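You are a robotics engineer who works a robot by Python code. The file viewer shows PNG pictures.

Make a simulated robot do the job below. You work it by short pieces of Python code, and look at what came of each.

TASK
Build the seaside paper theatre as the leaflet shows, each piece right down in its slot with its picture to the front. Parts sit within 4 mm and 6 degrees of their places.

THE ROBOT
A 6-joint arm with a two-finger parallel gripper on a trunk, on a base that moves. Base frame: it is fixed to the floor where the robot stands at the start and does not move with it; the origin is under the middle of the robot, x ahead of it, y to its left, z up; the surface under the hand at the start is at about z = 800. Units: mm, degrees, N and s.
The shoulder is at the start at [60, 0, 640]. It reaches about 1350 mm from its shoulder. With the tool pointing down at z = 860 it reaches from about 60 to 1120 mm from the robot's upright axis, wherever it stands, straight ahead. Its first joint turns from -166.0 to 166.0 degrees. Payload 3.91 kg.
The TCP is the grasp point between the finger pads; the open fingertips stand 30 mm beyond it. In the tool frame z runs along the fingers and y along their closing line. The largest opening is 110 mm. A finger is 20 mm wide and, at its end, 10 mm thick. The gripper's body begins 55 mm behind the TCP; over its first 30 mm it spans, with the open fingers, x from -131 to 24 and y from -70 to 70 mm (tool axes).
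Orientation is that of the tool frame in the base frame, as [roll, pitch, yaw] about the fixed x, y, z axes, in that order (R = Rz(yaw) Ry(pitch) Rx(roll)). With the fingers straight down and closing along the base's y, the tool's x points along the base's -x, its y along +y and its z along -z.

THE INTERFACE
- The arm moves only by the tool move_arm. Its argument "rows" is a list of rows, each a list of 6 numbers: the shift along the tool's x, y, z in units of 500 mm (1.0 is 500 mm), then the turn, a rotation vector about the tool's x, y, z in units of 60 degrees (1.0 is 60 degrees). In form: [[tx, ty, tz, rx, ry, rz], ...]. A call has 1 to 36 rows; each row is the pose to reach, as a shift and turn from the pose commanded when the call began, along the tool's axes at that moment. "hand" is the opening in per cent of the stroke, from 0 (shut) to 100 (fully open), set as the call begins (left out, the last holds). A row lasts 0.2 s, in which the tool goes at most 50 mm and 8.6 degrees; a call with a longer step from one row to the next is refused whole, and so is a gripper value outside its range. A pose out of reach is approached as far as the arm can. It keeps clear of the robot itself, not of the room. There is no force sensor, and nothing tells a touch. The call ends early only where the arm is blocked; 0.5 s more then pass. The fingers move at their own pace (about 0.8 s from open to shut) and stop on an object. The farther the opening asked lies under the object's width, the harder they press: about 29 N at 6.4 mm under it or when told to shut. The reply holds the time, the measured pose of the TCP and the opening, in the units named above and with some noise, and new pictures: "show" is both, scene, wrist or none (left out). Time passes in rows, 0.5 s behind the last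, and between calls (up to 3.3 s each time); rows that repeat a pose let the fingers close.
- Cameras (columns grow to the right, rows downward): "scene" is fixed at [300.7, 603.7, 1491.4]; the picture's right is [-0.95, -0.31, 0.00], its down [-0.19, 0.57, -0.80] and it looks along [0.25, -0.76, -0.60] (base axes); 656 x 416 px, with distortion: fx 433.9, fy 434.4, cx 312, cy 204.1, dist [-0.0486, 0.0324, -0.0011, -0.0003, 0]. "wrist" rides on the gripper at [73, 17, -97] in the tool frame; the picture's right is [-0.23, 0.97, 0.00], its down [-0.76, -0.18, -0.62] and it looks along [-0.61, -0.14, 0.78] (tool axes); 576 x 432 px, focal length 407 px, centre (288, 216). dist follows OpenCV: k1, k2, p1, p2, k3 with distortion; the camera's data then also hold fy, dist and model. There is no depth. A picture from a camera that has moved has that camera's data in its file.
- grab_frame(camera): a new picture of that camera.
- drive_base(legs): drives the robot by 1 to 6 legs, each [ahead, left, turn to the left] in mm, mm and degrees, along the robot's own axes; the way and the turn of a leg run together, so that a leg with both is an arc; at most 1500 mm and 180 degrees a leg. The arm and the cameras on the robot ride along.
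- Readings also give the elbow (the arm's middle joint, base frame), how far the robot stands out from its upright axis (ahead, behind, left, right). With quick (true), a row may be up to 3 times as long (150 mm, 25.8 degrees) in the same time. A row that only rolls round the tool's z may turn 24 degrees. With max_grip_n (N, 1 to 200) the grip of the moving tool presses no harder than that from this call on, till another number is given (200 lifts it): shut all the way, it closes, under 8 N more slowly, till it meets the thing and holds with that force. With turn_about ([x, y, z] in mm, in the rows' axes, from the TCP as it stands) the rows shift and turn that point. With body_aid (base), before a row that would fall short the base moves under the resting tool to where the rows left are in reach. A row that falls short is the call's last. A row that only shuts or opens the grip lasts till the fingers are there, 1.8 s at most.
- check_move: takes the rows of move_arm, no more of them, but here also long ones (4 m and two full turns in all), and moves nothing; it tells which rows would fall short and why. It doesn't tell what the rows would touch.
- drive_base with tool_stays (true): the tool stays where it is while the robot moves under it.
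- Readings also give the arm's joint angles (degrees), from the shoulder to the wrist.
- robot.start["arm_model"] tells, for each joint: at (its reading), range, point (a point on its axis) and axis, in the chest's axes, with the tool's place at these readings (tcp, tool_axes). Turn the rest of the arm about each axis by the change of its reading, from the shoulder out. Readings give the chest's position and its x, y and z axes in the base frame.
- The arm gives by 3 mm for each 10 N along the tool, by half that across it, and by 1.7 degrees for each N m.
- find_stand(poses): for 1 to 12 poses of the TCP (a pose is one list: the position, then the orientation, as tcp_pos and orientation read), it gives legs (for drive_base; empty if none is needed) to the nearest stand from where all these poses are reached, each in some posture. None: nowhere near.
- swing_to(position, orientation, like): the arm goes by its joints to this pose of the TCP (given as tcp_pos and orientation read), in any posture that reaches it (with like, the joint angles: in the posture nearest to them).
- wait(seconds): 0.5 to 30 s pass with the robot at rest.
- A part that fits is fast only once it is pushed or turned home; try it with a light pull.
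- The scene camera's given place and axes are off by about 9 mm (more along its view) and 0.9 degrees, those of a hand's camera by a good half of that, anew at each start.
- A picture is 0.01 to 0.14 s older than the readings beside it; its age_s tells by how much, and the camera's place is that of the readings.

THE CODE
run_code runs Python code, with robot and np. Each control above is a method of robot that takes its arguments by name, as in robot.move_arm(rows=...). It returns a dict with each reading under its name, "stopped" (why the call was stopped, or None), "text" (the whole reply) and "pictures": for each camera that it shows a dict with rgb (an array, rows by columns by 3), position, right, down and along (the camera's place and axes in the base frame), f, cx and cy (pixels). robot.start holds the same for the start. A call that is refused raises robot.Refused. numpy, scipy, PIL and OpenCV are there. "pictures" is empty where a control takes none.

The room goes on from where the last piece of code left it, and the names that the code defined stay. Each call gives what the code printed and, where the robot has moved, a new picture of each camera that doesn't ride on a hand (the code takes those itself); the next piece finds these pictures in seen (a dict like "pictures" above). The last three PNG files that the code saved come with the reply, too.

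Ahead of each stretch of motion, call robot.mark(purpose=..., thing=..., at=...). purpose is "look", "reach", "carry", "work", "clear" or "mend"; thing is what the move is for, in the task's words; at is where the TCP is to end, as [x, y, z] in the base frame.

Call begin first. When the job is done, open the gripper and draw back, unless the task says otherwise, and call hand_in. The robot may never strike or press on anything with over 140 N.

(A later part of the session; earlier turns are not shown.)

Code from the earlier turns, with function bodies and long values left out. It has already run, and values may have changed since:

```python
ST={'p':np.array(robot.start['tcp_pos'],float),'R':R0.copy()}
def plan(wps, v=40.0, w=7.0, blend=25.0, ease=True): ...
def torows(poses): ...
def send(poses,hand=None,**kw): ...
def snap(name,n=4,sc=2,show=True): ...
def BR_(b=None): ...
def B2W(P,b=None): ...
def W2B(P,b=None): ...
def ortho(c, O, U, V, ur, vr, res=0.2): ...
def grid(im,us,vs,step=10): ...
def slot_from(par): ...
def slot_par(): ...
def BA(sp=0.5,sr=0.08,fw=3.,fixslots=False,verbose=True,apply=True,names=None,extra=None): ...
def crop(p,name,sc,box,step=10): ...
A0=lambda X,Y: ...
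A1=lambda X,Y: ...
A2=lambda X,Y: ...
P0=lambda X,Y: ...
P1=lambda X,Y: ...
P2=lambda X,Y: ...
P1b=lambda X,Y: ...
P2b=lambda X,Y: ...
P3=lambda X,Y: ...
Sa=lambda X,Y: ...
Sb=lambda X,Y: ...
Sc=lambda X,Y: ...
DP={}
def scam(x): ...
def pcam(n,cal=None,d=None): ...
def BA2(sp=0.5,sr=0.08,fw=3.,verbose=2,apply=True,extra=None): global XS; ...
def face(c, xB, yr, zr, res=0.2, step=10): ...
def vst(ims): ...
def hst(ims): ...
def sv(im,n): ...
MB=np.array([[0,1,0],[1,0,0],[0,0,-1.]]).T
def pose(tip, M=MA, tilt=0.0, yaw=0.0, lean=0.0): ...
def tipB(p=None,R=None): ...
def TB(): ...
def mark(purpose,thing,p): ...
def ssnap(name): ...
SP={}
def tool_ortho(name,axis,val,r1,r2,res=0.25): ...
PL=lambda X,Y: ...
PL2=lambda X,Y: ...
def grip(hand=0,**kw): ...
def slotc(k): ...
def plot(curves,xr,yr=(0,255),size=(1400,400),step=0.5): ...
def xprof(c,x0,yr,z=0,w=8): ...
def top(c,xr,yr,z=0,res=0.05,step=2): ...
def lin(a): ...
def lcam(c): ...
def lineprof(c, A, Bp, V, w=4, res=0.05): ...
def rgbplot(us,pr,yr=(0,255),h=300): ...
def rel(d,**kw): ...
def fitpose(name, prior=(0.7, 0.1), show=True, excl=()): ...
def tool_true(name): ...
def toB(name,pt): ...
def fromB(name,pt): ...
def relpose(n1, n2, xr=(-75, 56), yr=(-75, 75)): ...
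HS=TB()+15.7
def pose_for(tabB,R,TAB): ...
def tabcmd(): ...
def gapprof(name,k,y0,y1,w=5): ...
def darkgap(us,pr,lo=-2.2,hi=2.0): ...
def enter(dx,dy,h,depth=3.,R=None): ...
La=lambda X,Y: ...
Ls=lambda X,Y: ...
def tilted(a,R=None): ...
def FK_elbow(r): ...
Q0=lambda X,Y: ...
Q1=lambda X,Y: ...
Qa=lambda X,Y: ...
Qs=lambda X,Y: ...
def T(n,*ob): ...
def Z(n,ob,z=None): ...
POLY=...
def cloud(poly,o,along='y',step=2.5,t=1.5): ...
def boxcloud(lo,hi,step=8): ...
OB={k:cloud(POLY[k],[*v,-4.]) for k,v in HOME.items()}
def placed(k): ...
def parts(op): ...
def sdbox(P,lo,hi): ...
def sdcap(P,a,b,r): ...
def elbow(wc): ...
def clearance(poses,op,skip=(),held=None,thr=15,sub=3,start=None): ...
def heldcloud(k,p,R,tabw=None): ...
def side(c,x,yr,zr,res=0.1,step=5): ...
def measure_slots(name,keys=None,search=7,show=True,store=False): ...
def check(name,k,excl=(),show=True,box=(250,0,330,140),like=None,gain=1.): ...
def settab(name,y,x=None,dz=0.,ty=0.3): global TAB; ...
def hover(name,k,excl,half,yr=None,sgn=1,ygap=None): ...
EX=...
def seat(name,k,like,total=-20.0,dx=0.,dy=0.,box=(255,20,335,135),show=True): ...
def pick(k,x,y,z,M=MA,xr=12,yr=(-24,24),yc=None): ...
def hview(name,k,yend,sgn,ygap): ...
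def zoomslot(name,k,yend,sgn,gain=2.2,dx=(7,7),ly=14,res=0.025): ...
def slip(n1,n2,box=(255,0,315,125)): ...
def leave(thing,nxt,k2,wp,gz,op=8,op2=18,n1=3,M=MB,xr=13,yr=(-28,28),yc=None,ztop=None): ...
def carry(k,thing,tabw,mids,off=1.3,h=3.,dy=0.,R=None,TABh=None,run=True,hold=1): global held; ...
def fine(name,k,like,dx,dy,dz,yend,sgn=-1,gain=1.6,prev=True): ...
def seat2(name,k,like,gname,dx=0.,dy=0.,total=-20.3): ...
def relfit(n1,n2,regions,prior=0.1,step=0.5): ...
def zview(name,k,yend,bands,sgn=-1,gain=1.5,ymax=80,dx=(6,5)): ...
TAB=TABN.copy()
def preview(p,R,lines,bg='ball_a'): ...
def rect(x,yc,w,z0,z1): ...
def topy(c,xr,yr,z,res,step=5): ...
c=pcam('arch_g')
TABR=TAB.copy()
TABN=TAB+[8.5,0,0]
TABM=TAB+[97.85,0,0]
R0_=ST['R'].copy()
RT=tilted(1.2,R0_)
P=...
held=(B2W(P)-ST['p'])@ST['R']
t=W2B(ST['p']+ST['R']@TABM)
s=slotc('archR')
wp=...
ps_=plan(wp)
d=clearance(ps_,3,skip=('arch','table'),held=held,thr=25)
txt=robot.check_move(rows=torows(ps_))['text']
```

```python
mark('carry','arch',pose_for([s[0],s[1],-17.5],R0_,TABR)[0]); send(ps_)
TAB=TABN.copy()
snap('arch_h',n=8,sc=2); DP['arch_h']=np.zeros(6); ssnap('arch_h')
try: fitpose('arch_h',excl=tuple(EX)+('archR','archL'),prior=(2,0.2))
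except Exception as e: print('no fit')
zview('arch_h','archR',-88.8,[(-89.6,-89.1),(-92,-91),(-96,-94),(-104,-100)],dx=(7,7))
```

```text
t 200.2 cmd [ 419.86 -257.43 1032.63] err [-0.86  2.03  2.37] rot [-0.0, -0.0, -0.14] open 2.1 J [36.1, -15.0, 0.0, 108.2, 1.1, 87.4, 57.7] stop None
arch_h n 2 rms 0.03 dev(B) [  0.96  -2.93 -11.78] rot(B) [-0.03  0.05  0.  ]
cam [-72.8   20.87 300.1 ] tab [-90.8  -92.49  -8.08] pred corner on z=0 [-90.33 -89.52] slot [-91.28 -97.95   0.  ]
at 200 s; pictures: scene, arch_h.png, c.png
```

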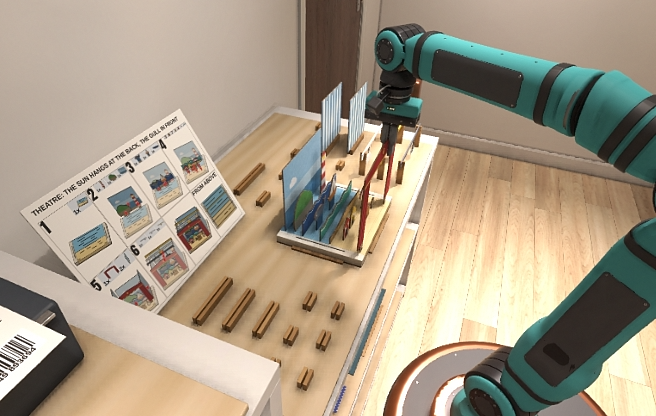

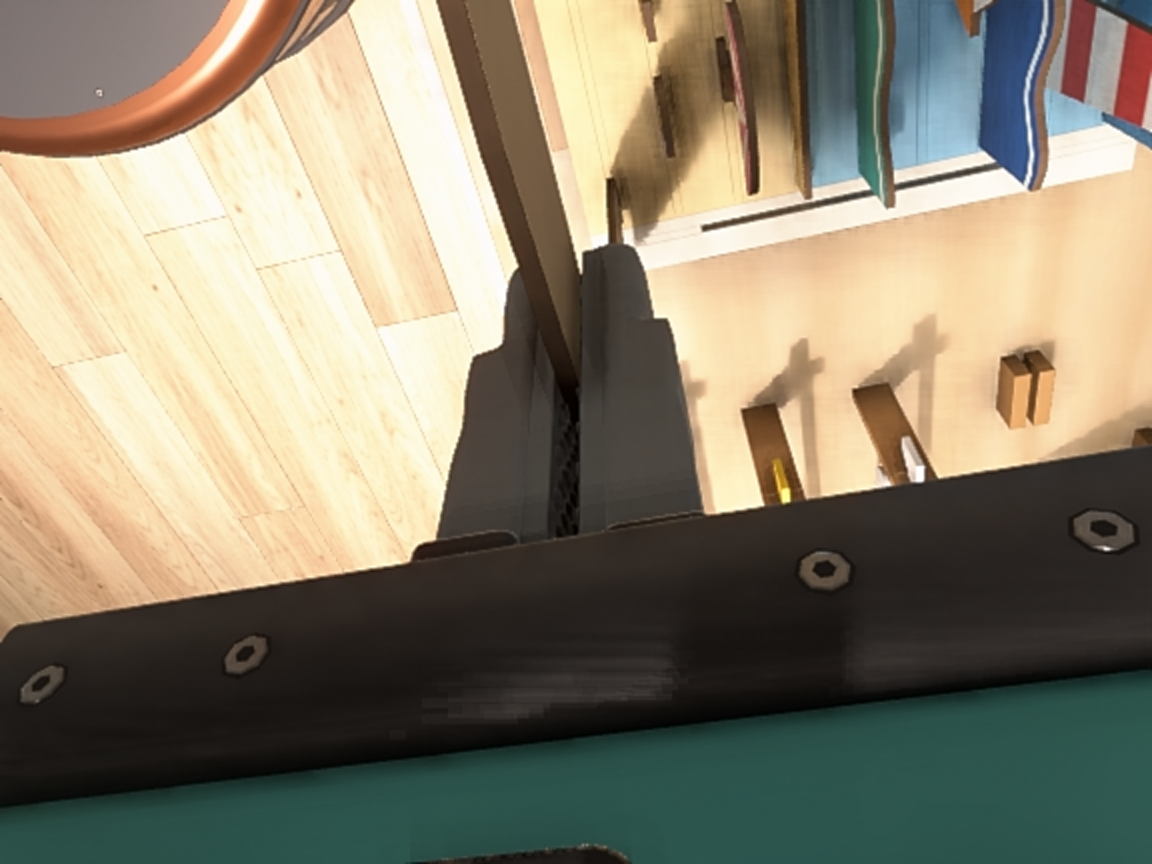

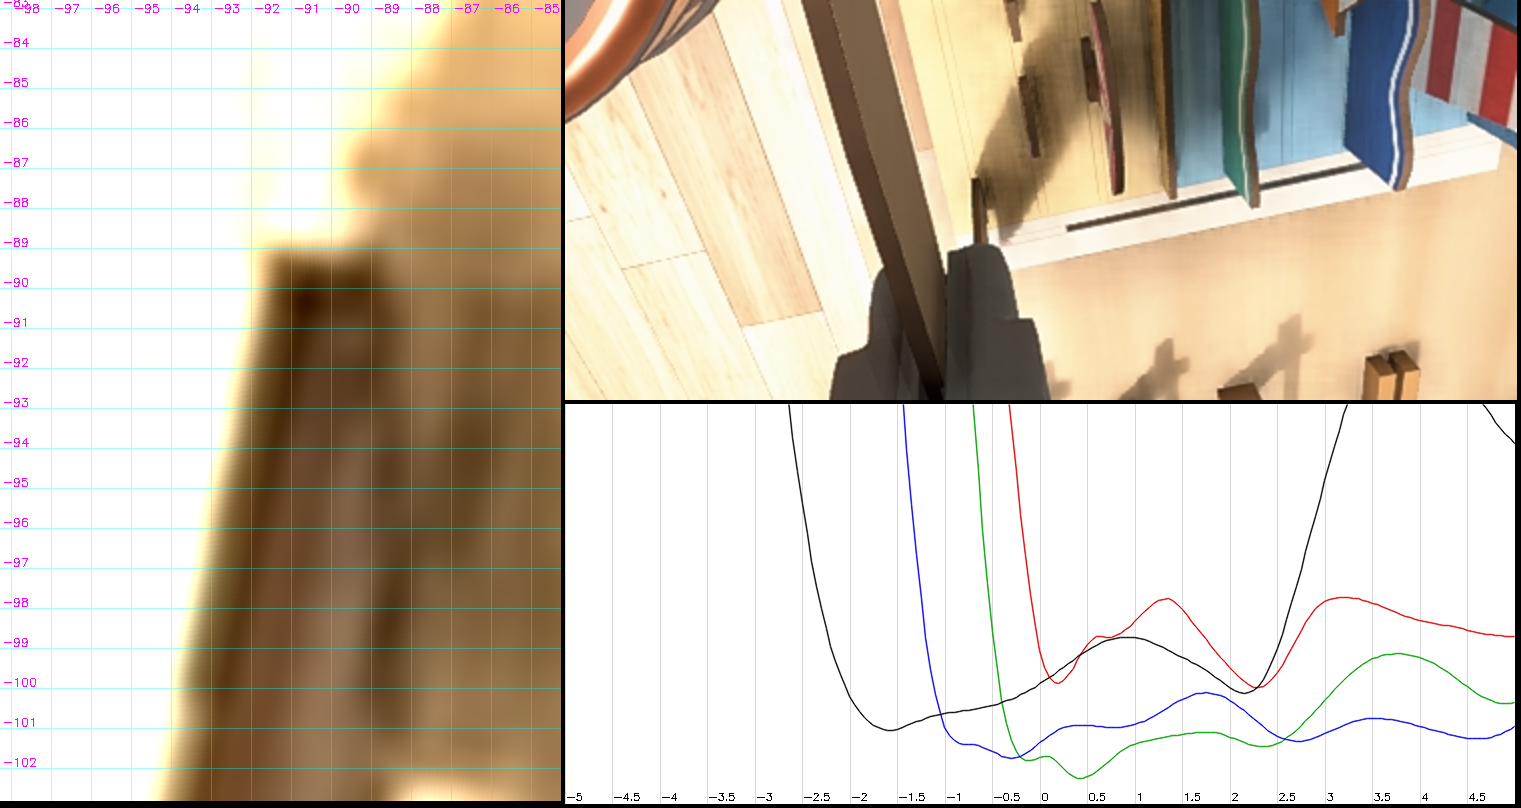

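```python
DP['arch_h']=np.zeros(6); c=pcam('arch_h'); print(W2B(c['position']),toB('arch_h',TAB))
im,us,vs=ortho(c,B2W([0,0,0]),BR_()[:,0],BR_()[:,1],(-102,-52),(-55,-130),0.08)
im2,us2,vs2=ortho(c,B2W([0,0,0]),BR_()[:,0],BR_()[:,1],(-98,-84),(-82,-114),0.035)
sv(hst([grid(im,us,vs,2),grid(im2*1.4,us2,vs2,1),crop('arch_h',None,14,(295,78,325,130))]),'c.png')
sc_=SP['arch_h']
im,us,vs=ortho(sc_,B2W([0,0,0]),BR_()[:,0],BR_()[:,1],(-70,-112),(70,135),0.08)
sv(hst([grid(im,us,vs,2),crop(sc_,None,16,(340,225,385,275))]),'a.png')
```

```text
[-73.84  23.73 311.93] [-91.58 -89.45   3.68]
at 200 s; pictures: c.png, a.png
```

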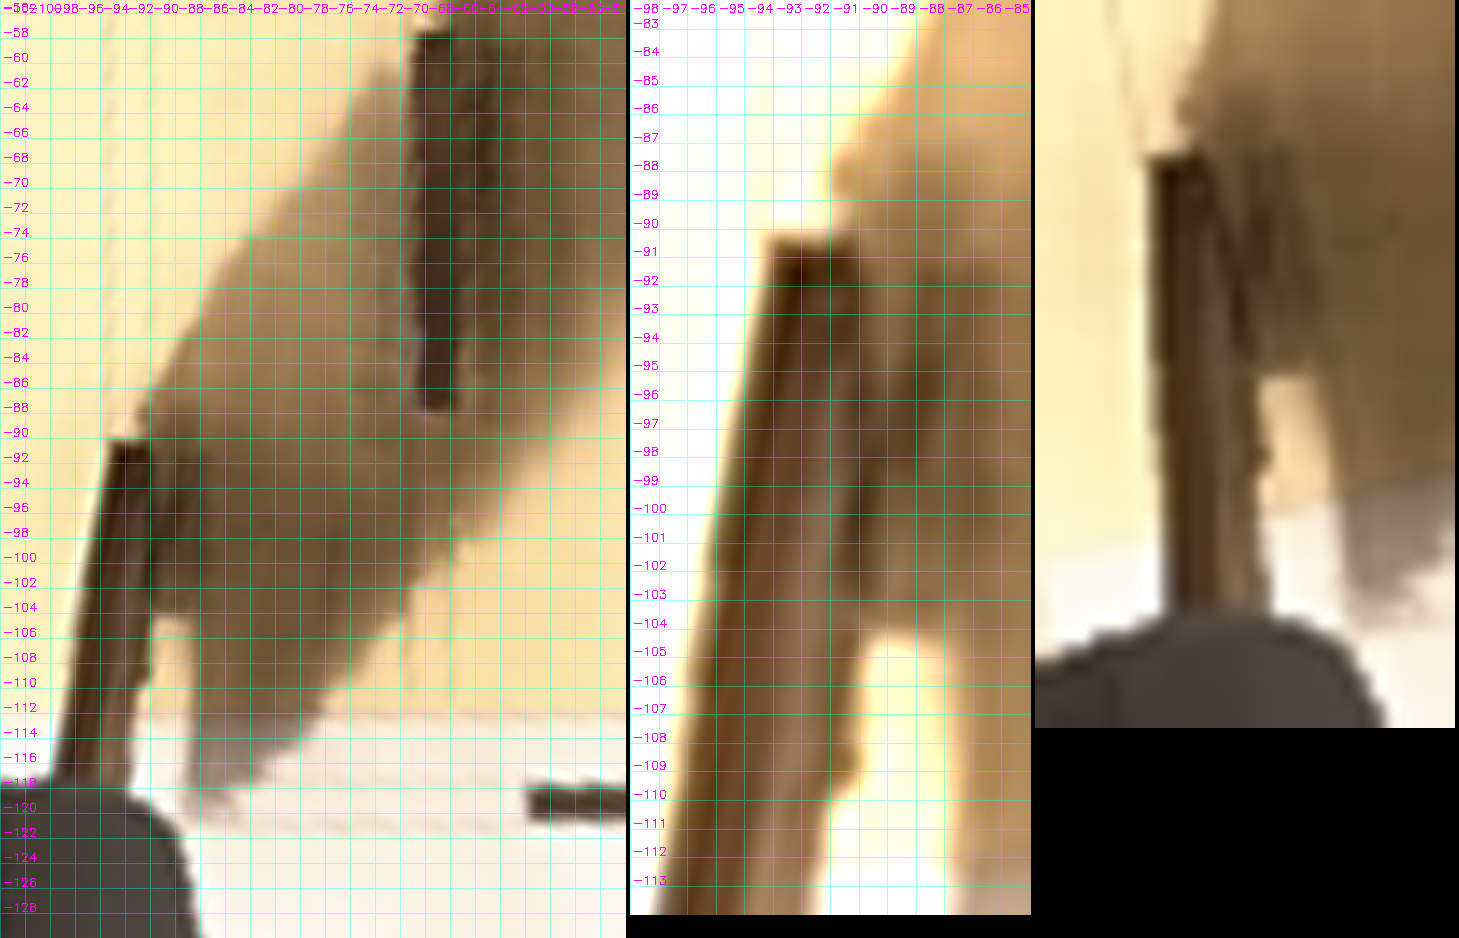

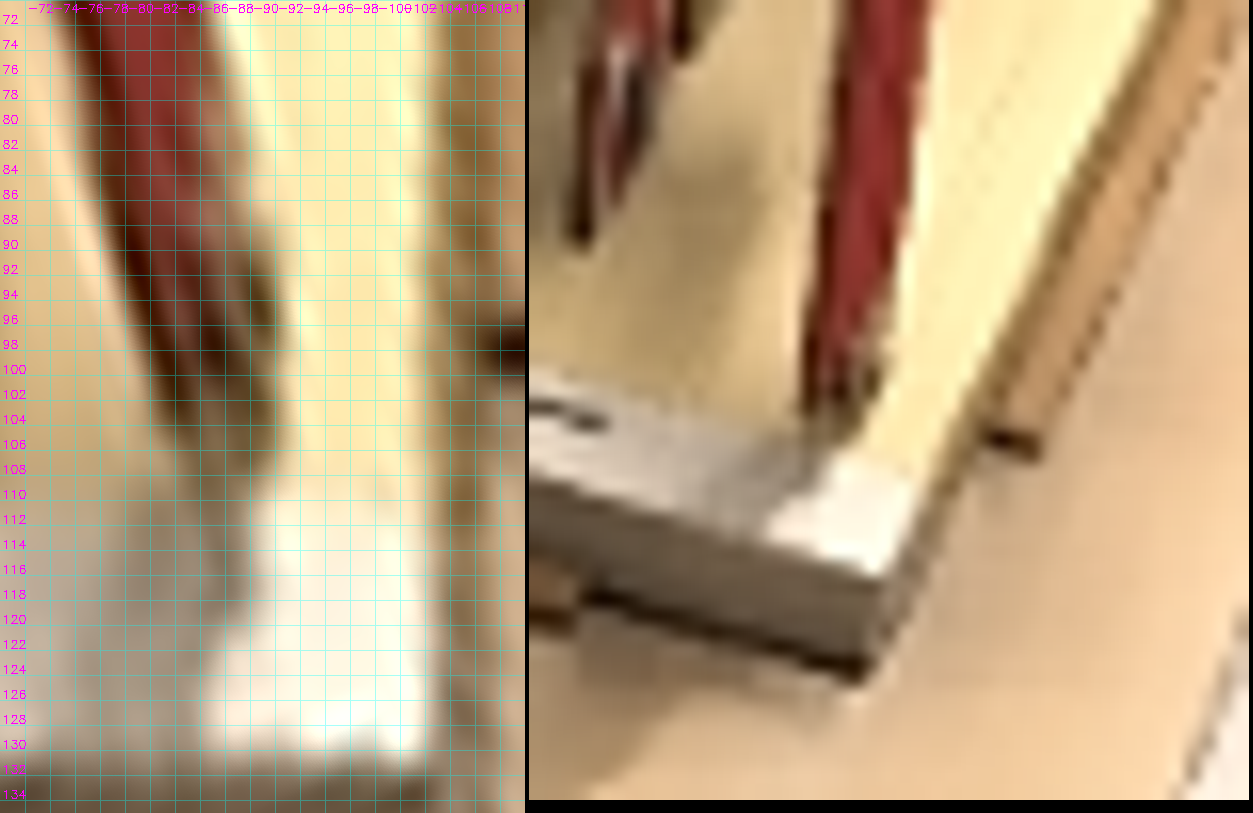

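```python
def edgefit(c,pts,V,w=2.5,mode='edge',sgn=1,ch=None,half=2.):
    # offsets along V of an edge / dark line at each (point, along-direction)
    out=[]
    for A,Bp in pts:
        us,pr=lineprof(c,A,Bp,V,w,0.02); g=pr.mean(1) if ch is None else pr[:,ch]
        if mode=='edge':
            d=np.maximum(sgn*np.gradient(g),0); i=d.argmax(); m=(abs(us-us[i])<half*0.5); d2=np.maximum(d-0.3*d[i],0)*m; out.append((us*d2).sum()/d2.sum())
        else:
            g=g-np.linspace(g[0],g[-1],len(g)); d=np.maximum(-g-0.3*(-g).max(),0); out.append((us*d).sum()/d.sum())
    return np.array(out)
def heading(name):
    c=pcam(name); ex,ey=BR_()[:,0],BR_()[:,1]; p,R=tool_true(name)
    xs=np.r_[-56:-26:4,-14:-2:4,16:40:4].astype(float)
    o=edgefit(c,[(B2W([x-2,-119,0]),B2W([x+2,-119,0])) for x in xs],ey,5,'line'); k=np.polyfit(xs,o,1); print('wall slot: y',round(k[1]-119,2),'deg',round(np.degrees(k[0]),3),'res',np.round(o-np.polyval(k,xs),2))
    ys=np.r_[-46:-86:-4].astype(float)
    o=edgefit(c,[(B2W([-93.3,y-2,0]),B2W([-93.3,y+2,0])) for y in ys],ex,1.8,'line'); k=np.polyfit(ys,o,1); print('print line: x@-90',round(np.polyval(k,-90)-93.3,2),'deg',round(-np.degrees(k[0]),3),'res',np.round(o-np.polyval(k,ys),2))
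    return c,p,R
c,p,R=heading('arch_h')
im,us,vs=ortho(c,p+R@[0,1.8,0],R[:,0],R[:,2],(55,-20),(-20,45),0.08)
sv(grid(im*1.3,us,vs,5),'c.png')
```

```text
wall slot: y -119.22 deg 0.037 res [ 0.01  0.01  0.02 -0.01 -0.    0.   -0.01  0.   -0.04  0.02 -0.03  0.01  0.02 -0.   -0.02  0.01  0.01]
print line: x@-90 -93.34 deg 0.012 res [ 0.01 -0.01 -0.01  0.02  0.01  0.01 -0.04 -0.   -0.01  0.02]
at 200 s; pictures: c.png
```

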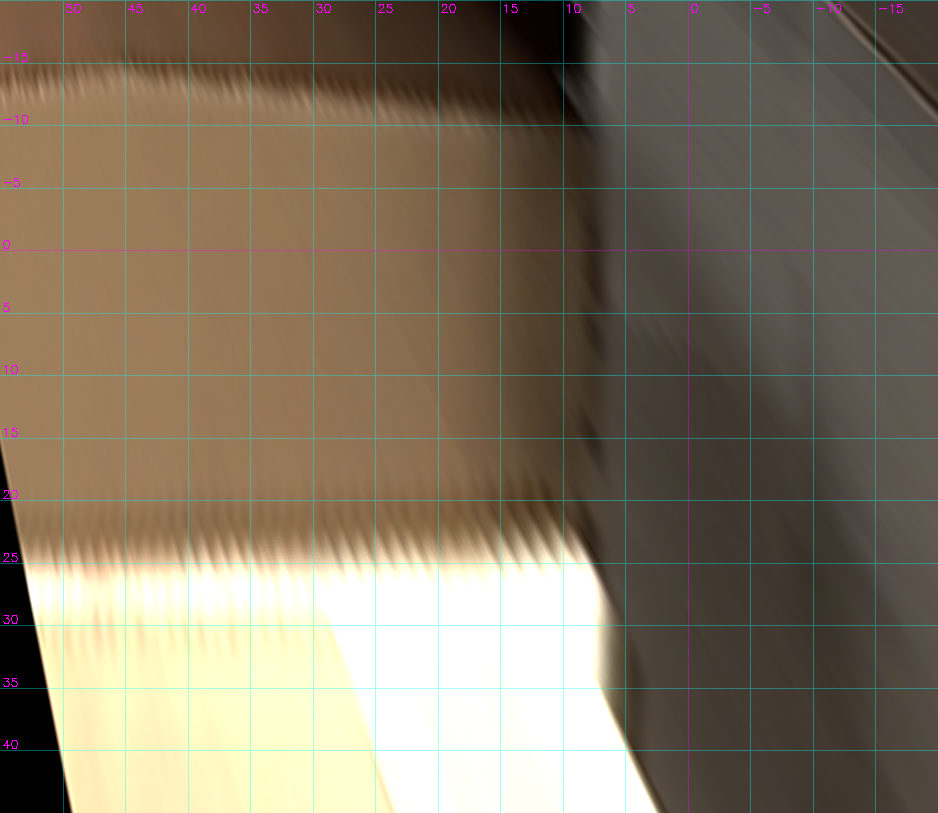

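```python
t=tabcmd(); R=ST['R']; d=np.array([-0.2,-2.35,-1.7])
send([pose_for(t+d*[0.7,0.7,0.5],R,TAB),pose_for(t+d,R,TAB)])
def alook(name):
    snap(name,n=8,show=False); DP[name]=np.zeros(6); s_=ssnap(name); c,p,R=heading(name); print('cam',W2B(c['position']),'corner cmd',tabcmd())
    im2,us2,vs2=ortho(c,B2W([0,0,0]),BR_()[:,0],BR_()[:,1],(-98,-84),(-82,-114),0.035)
    im,us,vs=ortho(s_,B2W([0,0,0]),BR_()[:,0],BR_()[:,1],(-74,-104),(75,130),0.06)
    sv(hst([grid(im2*1.4,us2,vs2,1),crop(name,None,14,(295,78,325,130)),grid(im,us,vs,2)]),'c.png')
alook('arch_h2')
```

```text
t 201.1 cmd [ 419.51 -259.76 1030.93] err [0.19 2.86 1.77] rot [-0.0, -0.0, -0.14] open 2.1 J [36.3, -14.9, 0.0, 108.3, 1.1, 87.1, 57.4] stop None
wall slot: y -119.38 deg 0.02 res [ 0.01  0.01  0.01 -0.02  0.02 -0.02 -0.02  0.02 -0.03 -0.01  0.02  0.02 -0.03  0.01  0.01 -0.   -0.  ]
print line: x@-90 -94.15 deg -0.045 res [-0.02  0.04  0.01 -0.02 -0.04  0.01  0.02  0.02 -0.01 -0.01]
cam [-74.04  21.38 310.23] corner cmd [-91.78 -91.8    1.98]
at 201 s; pictures: scene, c.png
```

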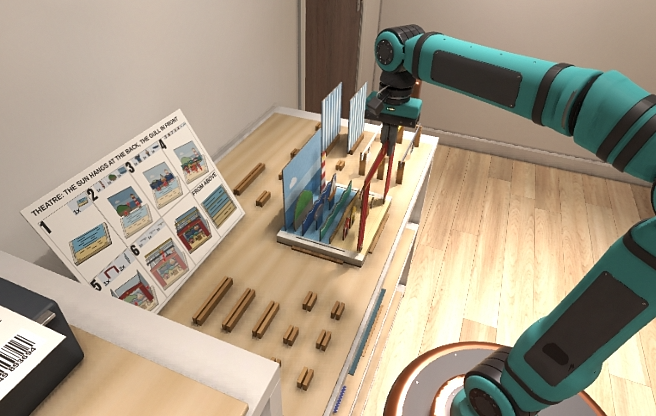

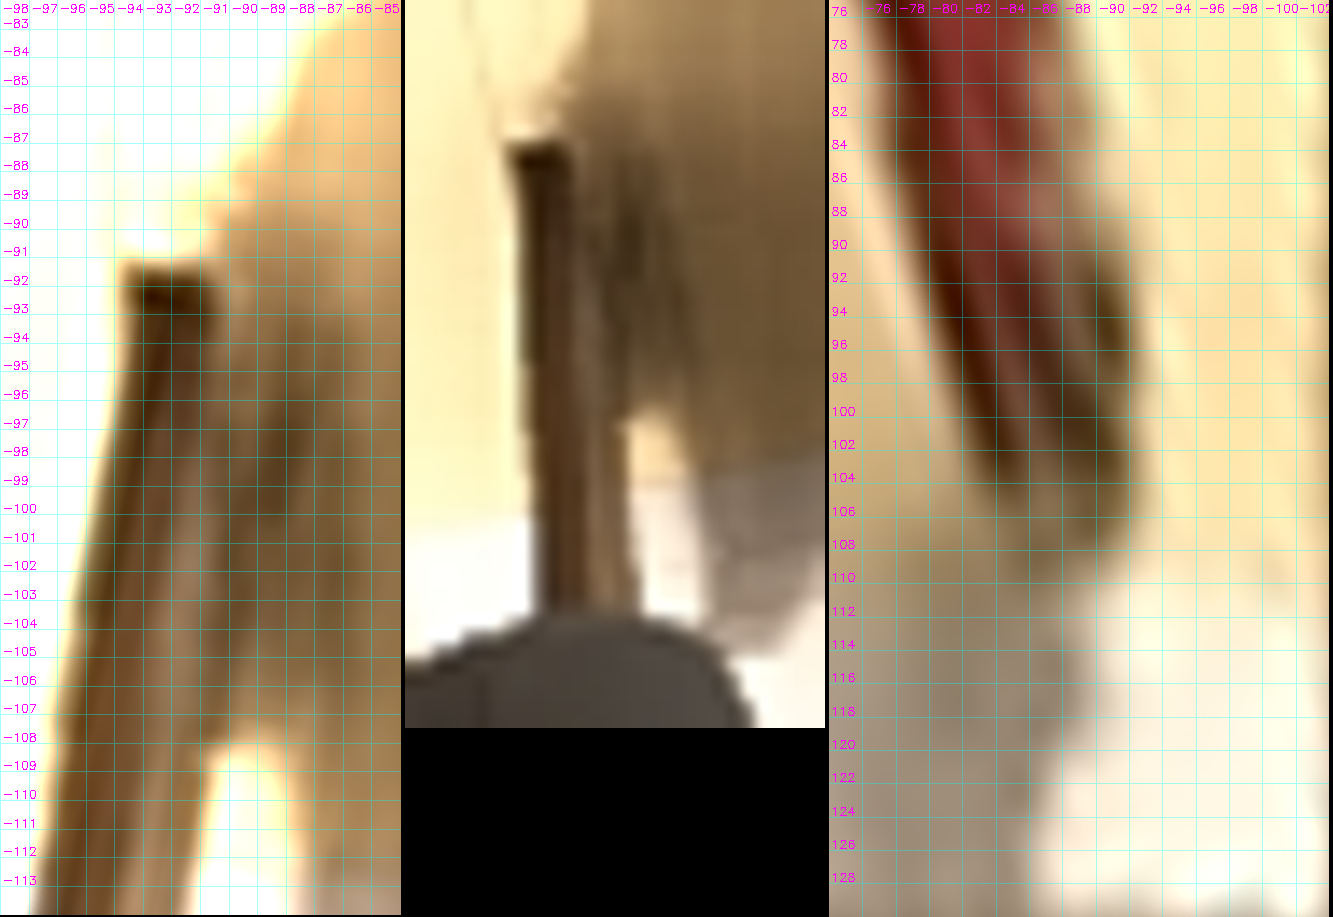

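```python
t=tabcmd(); R=ST['R']
send([pose_for([t[0]-0.6*f,t[1]-0.15*f,z],R,TAB) for f,z in ((0.9,1.7),(1,1.1),(1,0.2),(1,-1.0),(1,-2.6))])
alook('arch_h3')
```

```text
t 202.5 cmd [ 418.9  -259.87 1026.35] err [-3.3   0.77  0.65] rot [-0.12, -0.29, -0.04] open 2.1 J [36.4, -15.1, 0.0, 109.0, 1.1, 86.4, 57.3] stop None
wall slot: y -119.59 deg 0.071 res [ 0.01  0.02  0.02 -0.02  0.02 -0.01 -0.03  0.01 -0.03 -0.02  0.03  0.03  0.01 -0.01 -0.02  0.01 -0.01]
print line: x@-90 -93.94 deg -0.074 res [-0.03  0.05  0.   -0.03 -0.03  0.04  0.01  0.01 -0.03 -0.  ]
cam [-74.64  21.23 305.66] corner cmd [-92.38 -91.95  -2.6 ]
at 203 s; pictures: scene, c.png
```

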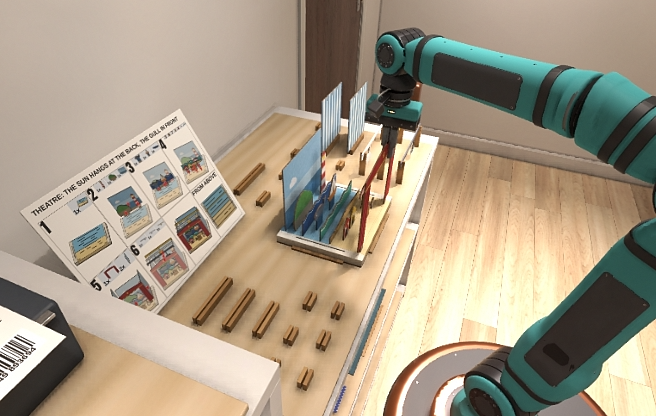

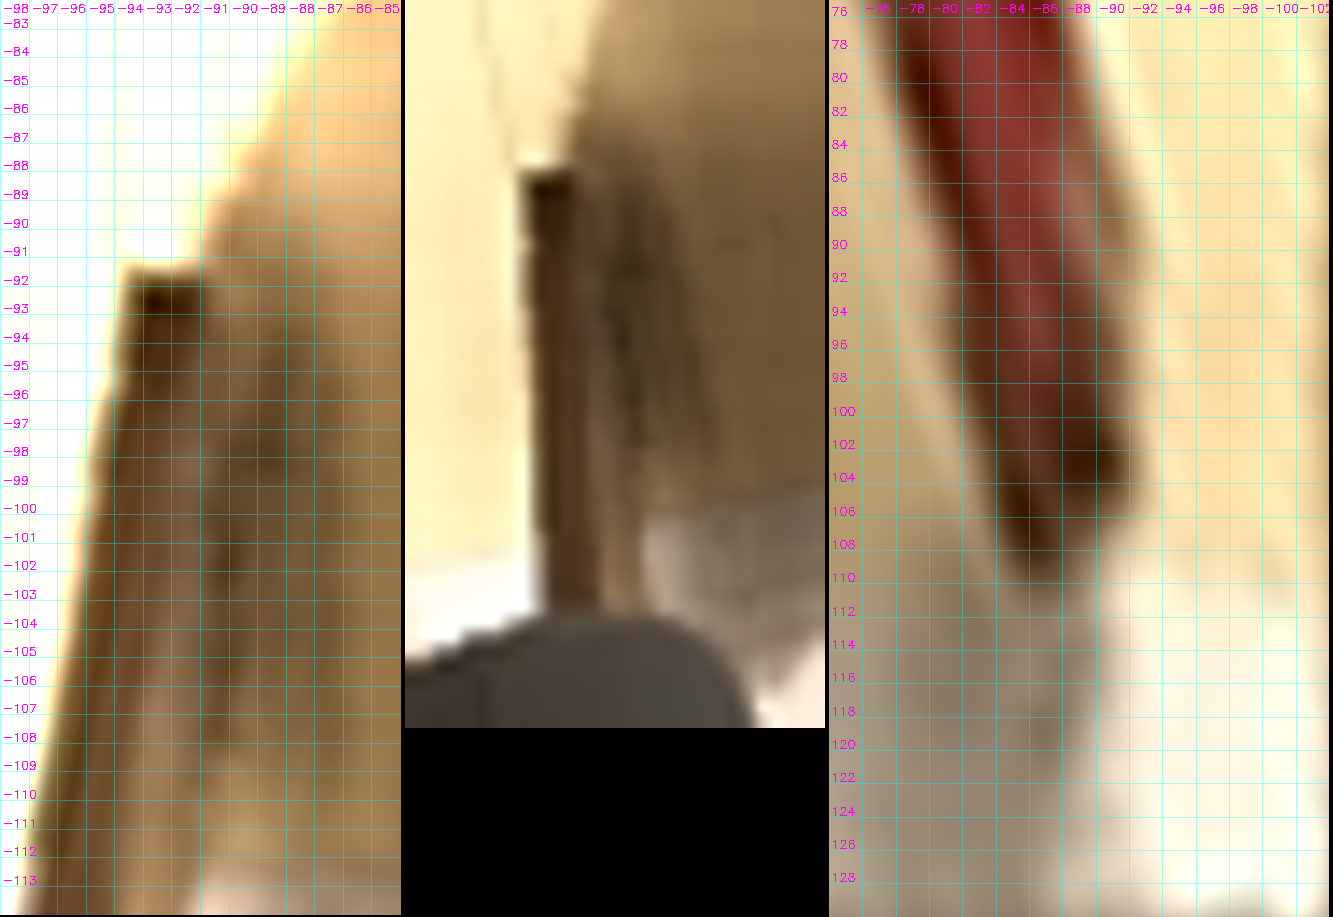

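```python
t=tabcmd()
send([pose_for([t[0]+0.1*f,t[1],t[2]-1.2*f],tilted(1.2*(1-f),R0_),TAB) for f in (0.15,0.35,0.65,1.0)])
alook('arch_h4')
sv(hst([slip('arch_h3','arch_h4',(215,0,335,140))]),'a.png')
```

```text
t 203.9 cmd [ 419.28 -255.7  1024.26] err [-1.58  2.    1.74] rot [0.0, 0.0, -0.14] open 2.1 J [35.5, -15.3, 0.0, 109.4, 0.0, 85.9, 58.2] stop None
wall slot: y -118.72 deg -0.066 res [ 0.02 -0.01  0.    0.02 -0.03  0.01  0.02 -0.01 -0.05  0.02  0.01  0.04 -0.02 -0.01 -0.01  0.01  0.  ]
print line: x@-90 -93.4 deg -0.01 res [ 0.   -0.01  0.01  0.04 -0.02 -0.03 -0.04  0.01  0.    0.02]
cam [-74.54  27.66 302.02] corner cmd [-92.28 -91.95  -3.8 ]
at 204 s; pictures: scene, c.png, a.png
```

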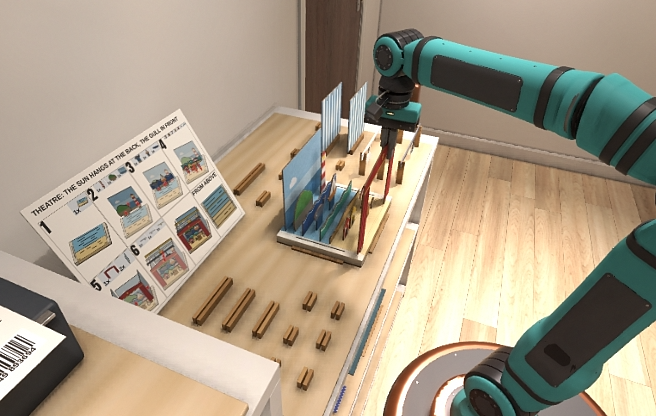

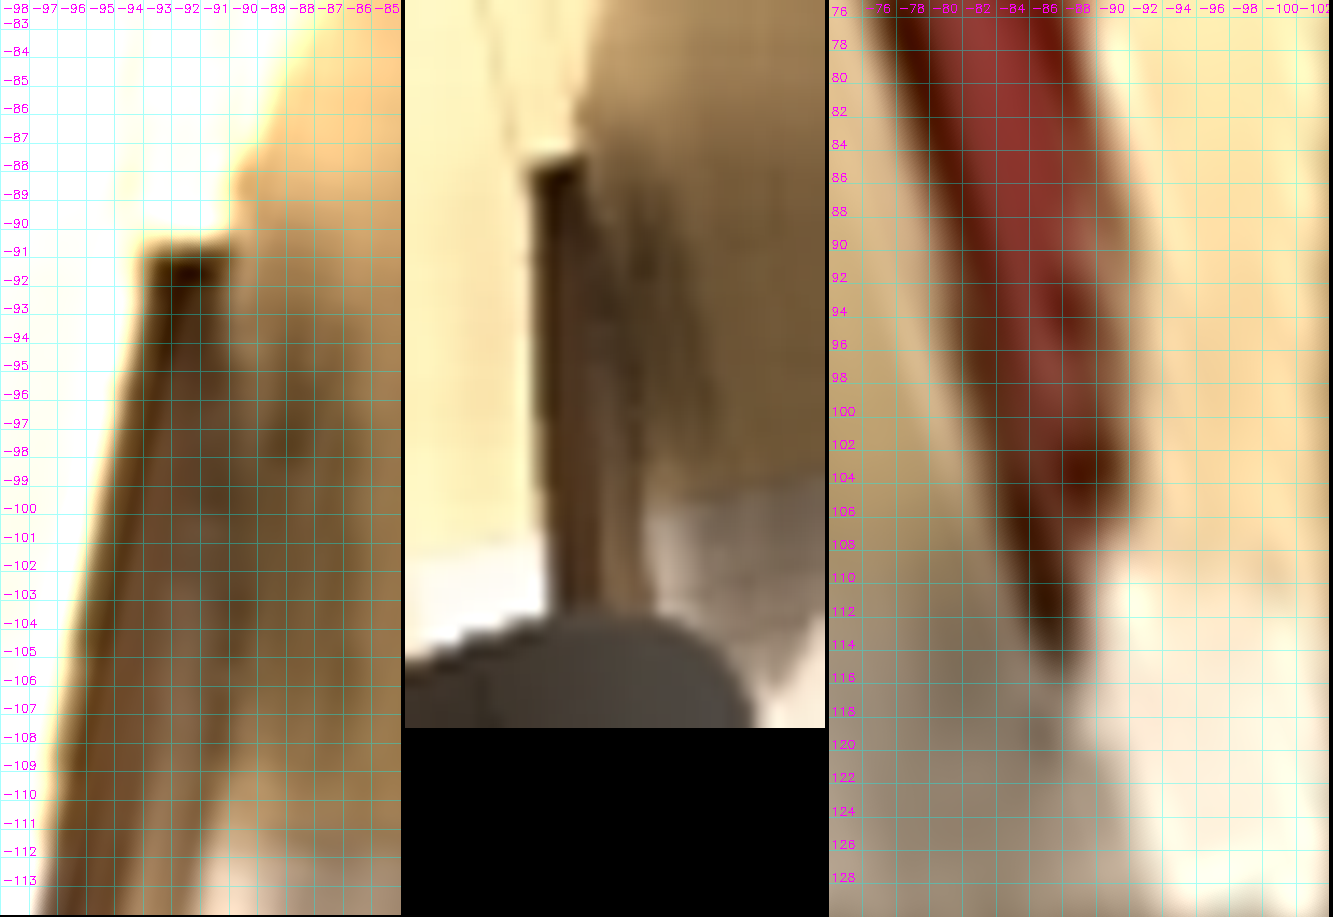

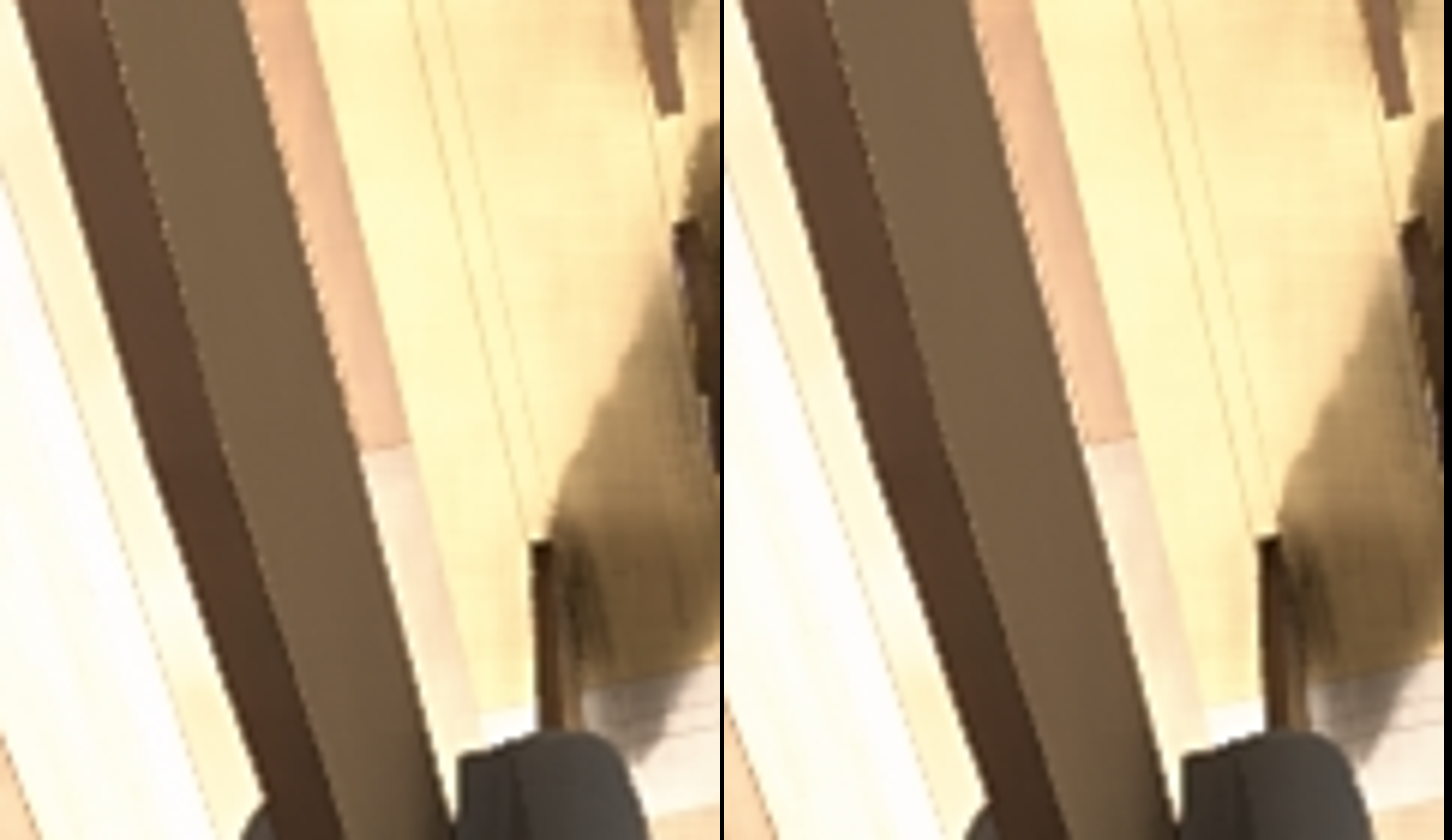

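```python
t=tabcmd(); rel([0.1,0.2,-21.0-t[2]],v=6)
alook('arch_h5')
sv(hst([slip('arch_h4','arch_h5',(215,0,335,140))]),'a.png'); print(tipB())
```

```text
t 205.1 cmd [ 419.39 -255.5  1007.06] err [-1.79  1.8   7.04] rot [-0.11, -0.09, -0.14] open 2.1 J [35.5, -15.4, 0.0, 110.7, 0.0, 84.5, 58.3] stop None
wall slot: y -116.66 deg -0.019 res [ 0.    0.03 -0.01 -0.03  0.02  0.   -0.02 -0.02 -0.01  0.01  0.    0.02 -0.01 -0.02  0.04  0.01 -0.03]
print line: x@-90 -92.93 deg -0.025 res [-0.    0.04 -0.01 -0.04  0.02  0.01 -0.04 -0.02  0.02  0.02]
cam [-74.44  27.86 284.82] corner cmd [-92.18 -91.75 -21.  ]
[-92.48 -47.25 148.39]
at 205 s; pictures: scene, c.png, a.png
```

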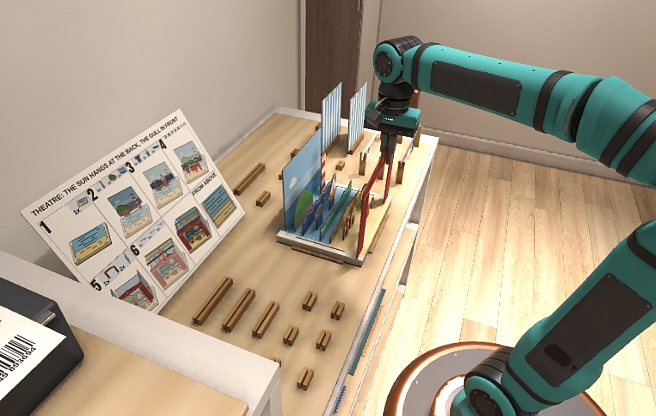

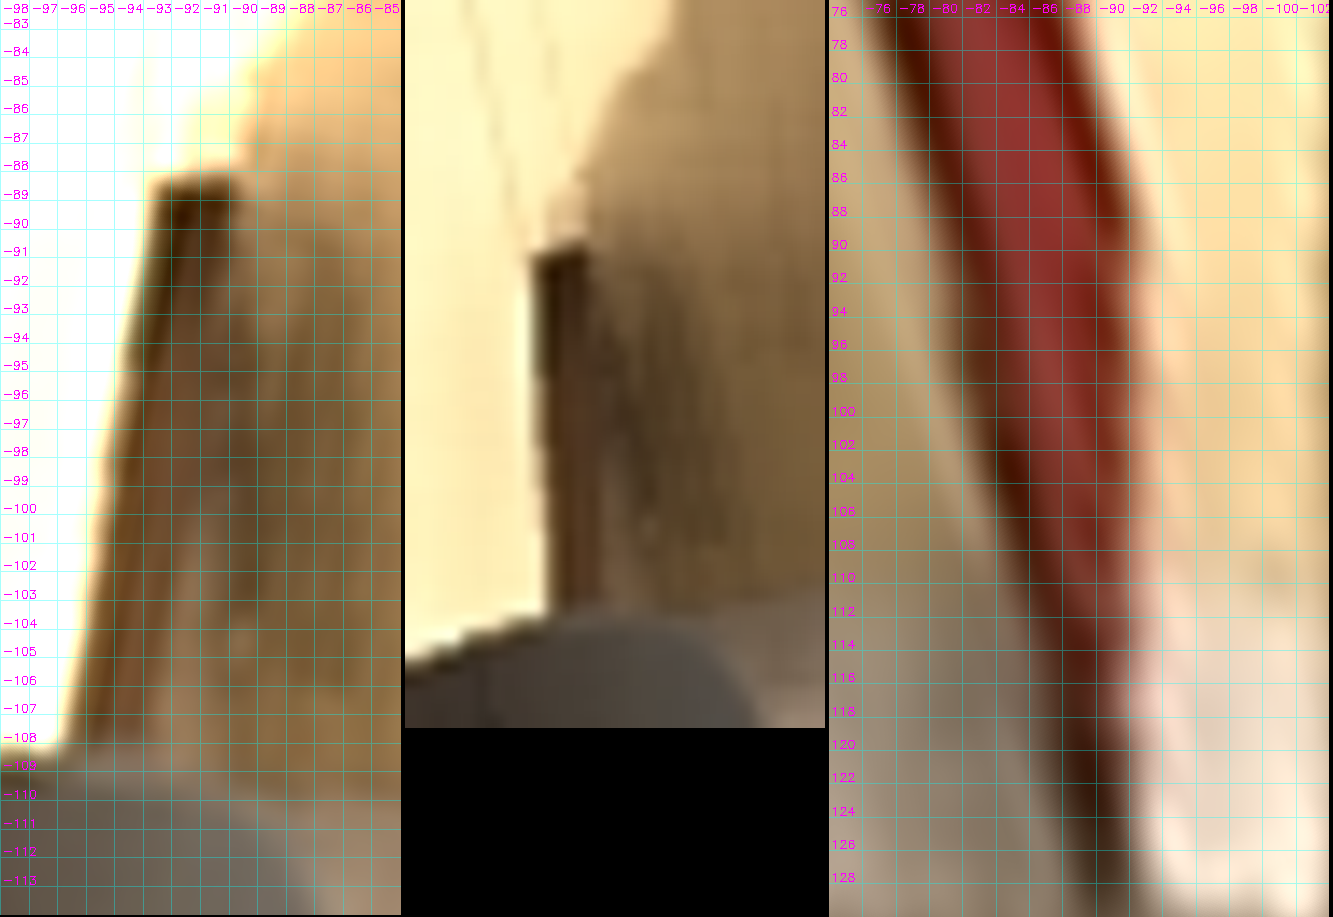

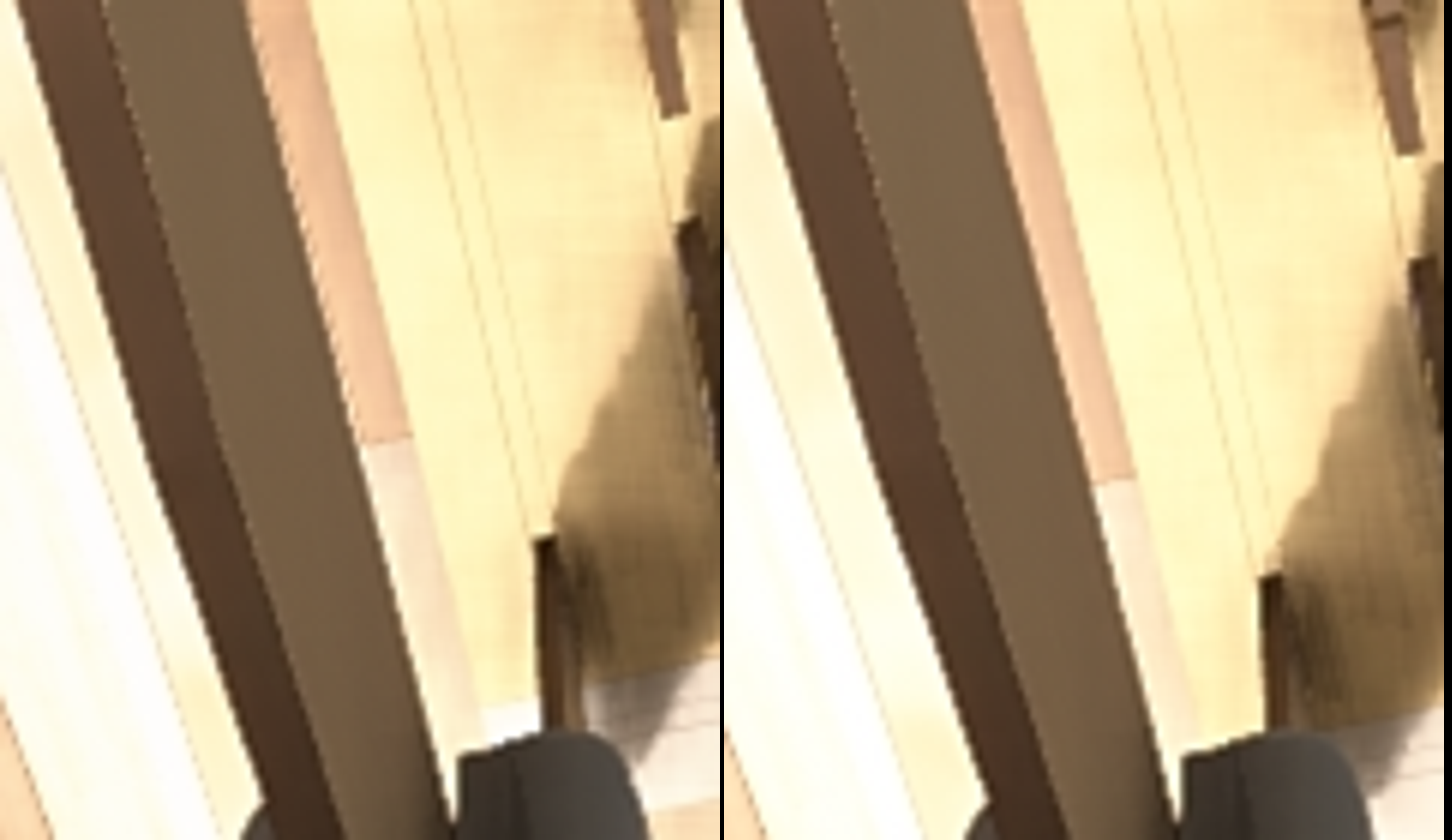

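```python
OB['arch']=cloud(POLY['arch'],[-91.3,0,0.]); EX+=['archR','archL']
cw,ca=pcam('arch_w'),pcam('arch_a')
sv(vst([topy(cw,(72,100),(-365,-475),165,0.08),topy(ca,(72,100),(-365,-475),165,0.08),topy(cw,(142,170),(-325,-435),165,0.08),topy(ca,(142,170),(-325,-435),165,0.08)]),'c.png')
```

```text
at 205 s; pictures: c.png
```

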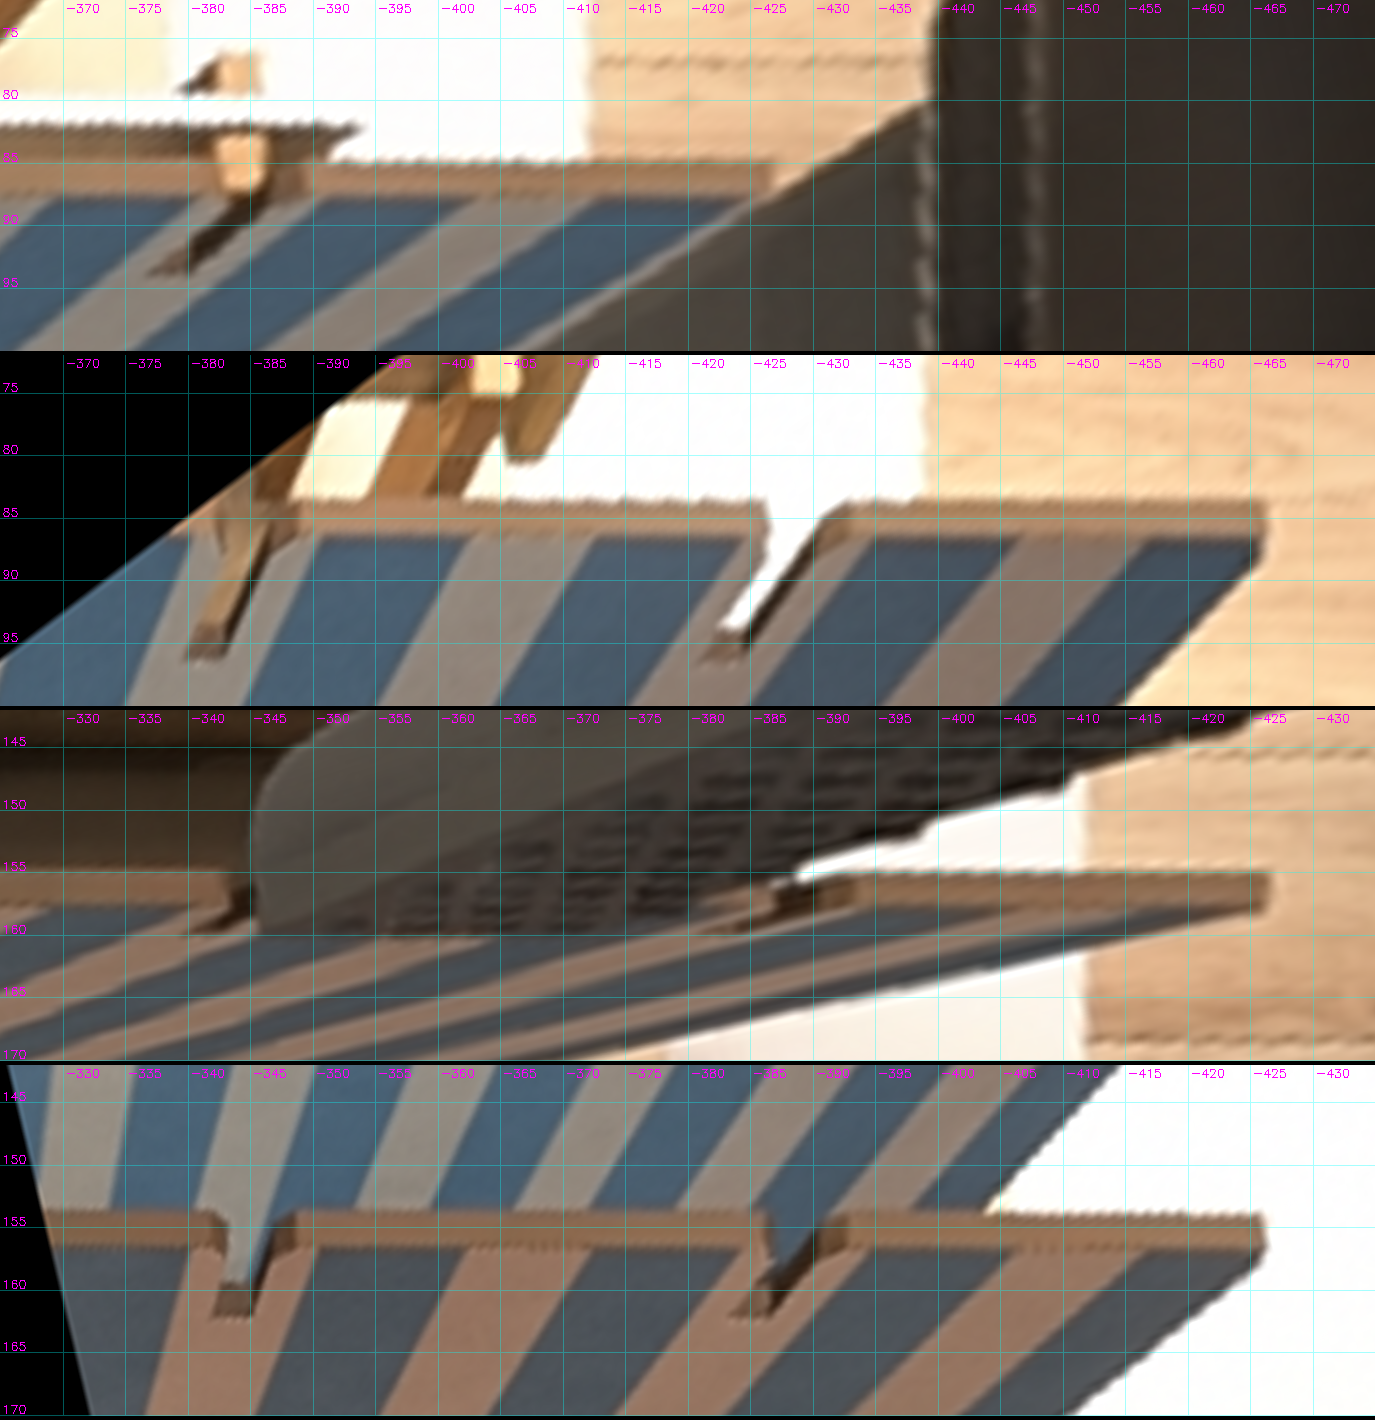

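```python
POLY['wall']=[(-82.3,0),(82.3,0),(82.3,169),(-82.3,169)]
def leaned(x,yc):
    P=cloud(POLY['wall'],[x,yc,-4.]); P[:,0]+=4*(P[:,2]+15)/180; return P
OB['wallA']=leaned(81,-385.5); OB['wallB']=leaned(151,-345.5)
t=tipB()
wp=[(*pose([t[0],t[1],206],MB),20),pose([-70,-90,220],MB),pose([70,-380,205],MB),(*pose([83.5,-407.5,180],MB),20)]
ps_=plan(wp); n1=4; d=clearance(ps_[:n1],8.8,thr=12); d2=clearance(ps_[n1:],20,thr=15,start=ps_[n1-1])
txt=robot.check_move(rows=torows(ps_))['text']; print(txt)
assert min(d,d2)>0.8 and 'every row' in txt
mark('clear','arch',wp[0][0]); grip(8); send(ps_[:n1])
mark('reach','side wall',pose([81.5,-407.5,138],MB)[0]); send(ps_[n1:],hand=18)
snap('wallA_a',n=6,sc=2); c=pcam('wallA_a')
sv(hst([top(c,(68,94),(-395,-460),HS,0.07)*1.3,top(c,(70,96),(-365,-440),165,0.08,4),crop('wallA_a',None,3,(180,0,400,290))]),'c.png'); print(W2B(c['position']))
```

```text
clear: arch/fing+ 2@1, arch/tip+ 2@1, arch/fing- 4@1, arch/tip- 4@1  rows 4
  clear: all > 15  rows 12
every row is in reach
t 205.6 cmd [ 419.39 -255.5  1007.06] err [-2.09  1.4  -0.16] rot [0.0, 0.0, -0.14] open 8.4 J [35.5, -15.4, 0.0, 111.3, 0.0, 84.0, 58.3] stop None
t 207.0 cmd [ 424.02 -265.91 1067.97] err [-3.22  1.51  0.83] rot [0.01, 0.1, -0.04] open 8.4 J [36.4, -14.2, 0.0, 103.9, 0.0, 90.2, 57.4] stop None
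t 210.0 cmd [ 571.34 -626.53 1038.67] err [-2.54  1.43 -0.37] rot [0.11, 0.19, 0.06] open 19.8 J [51.0, 21.2, 0.0, 66.1, 0.0, 92.6, 42.8] stop None
[ 101.54 -332.39  316.43]
at 210 s; pictures: scene, wallA_a.png, c.png
```

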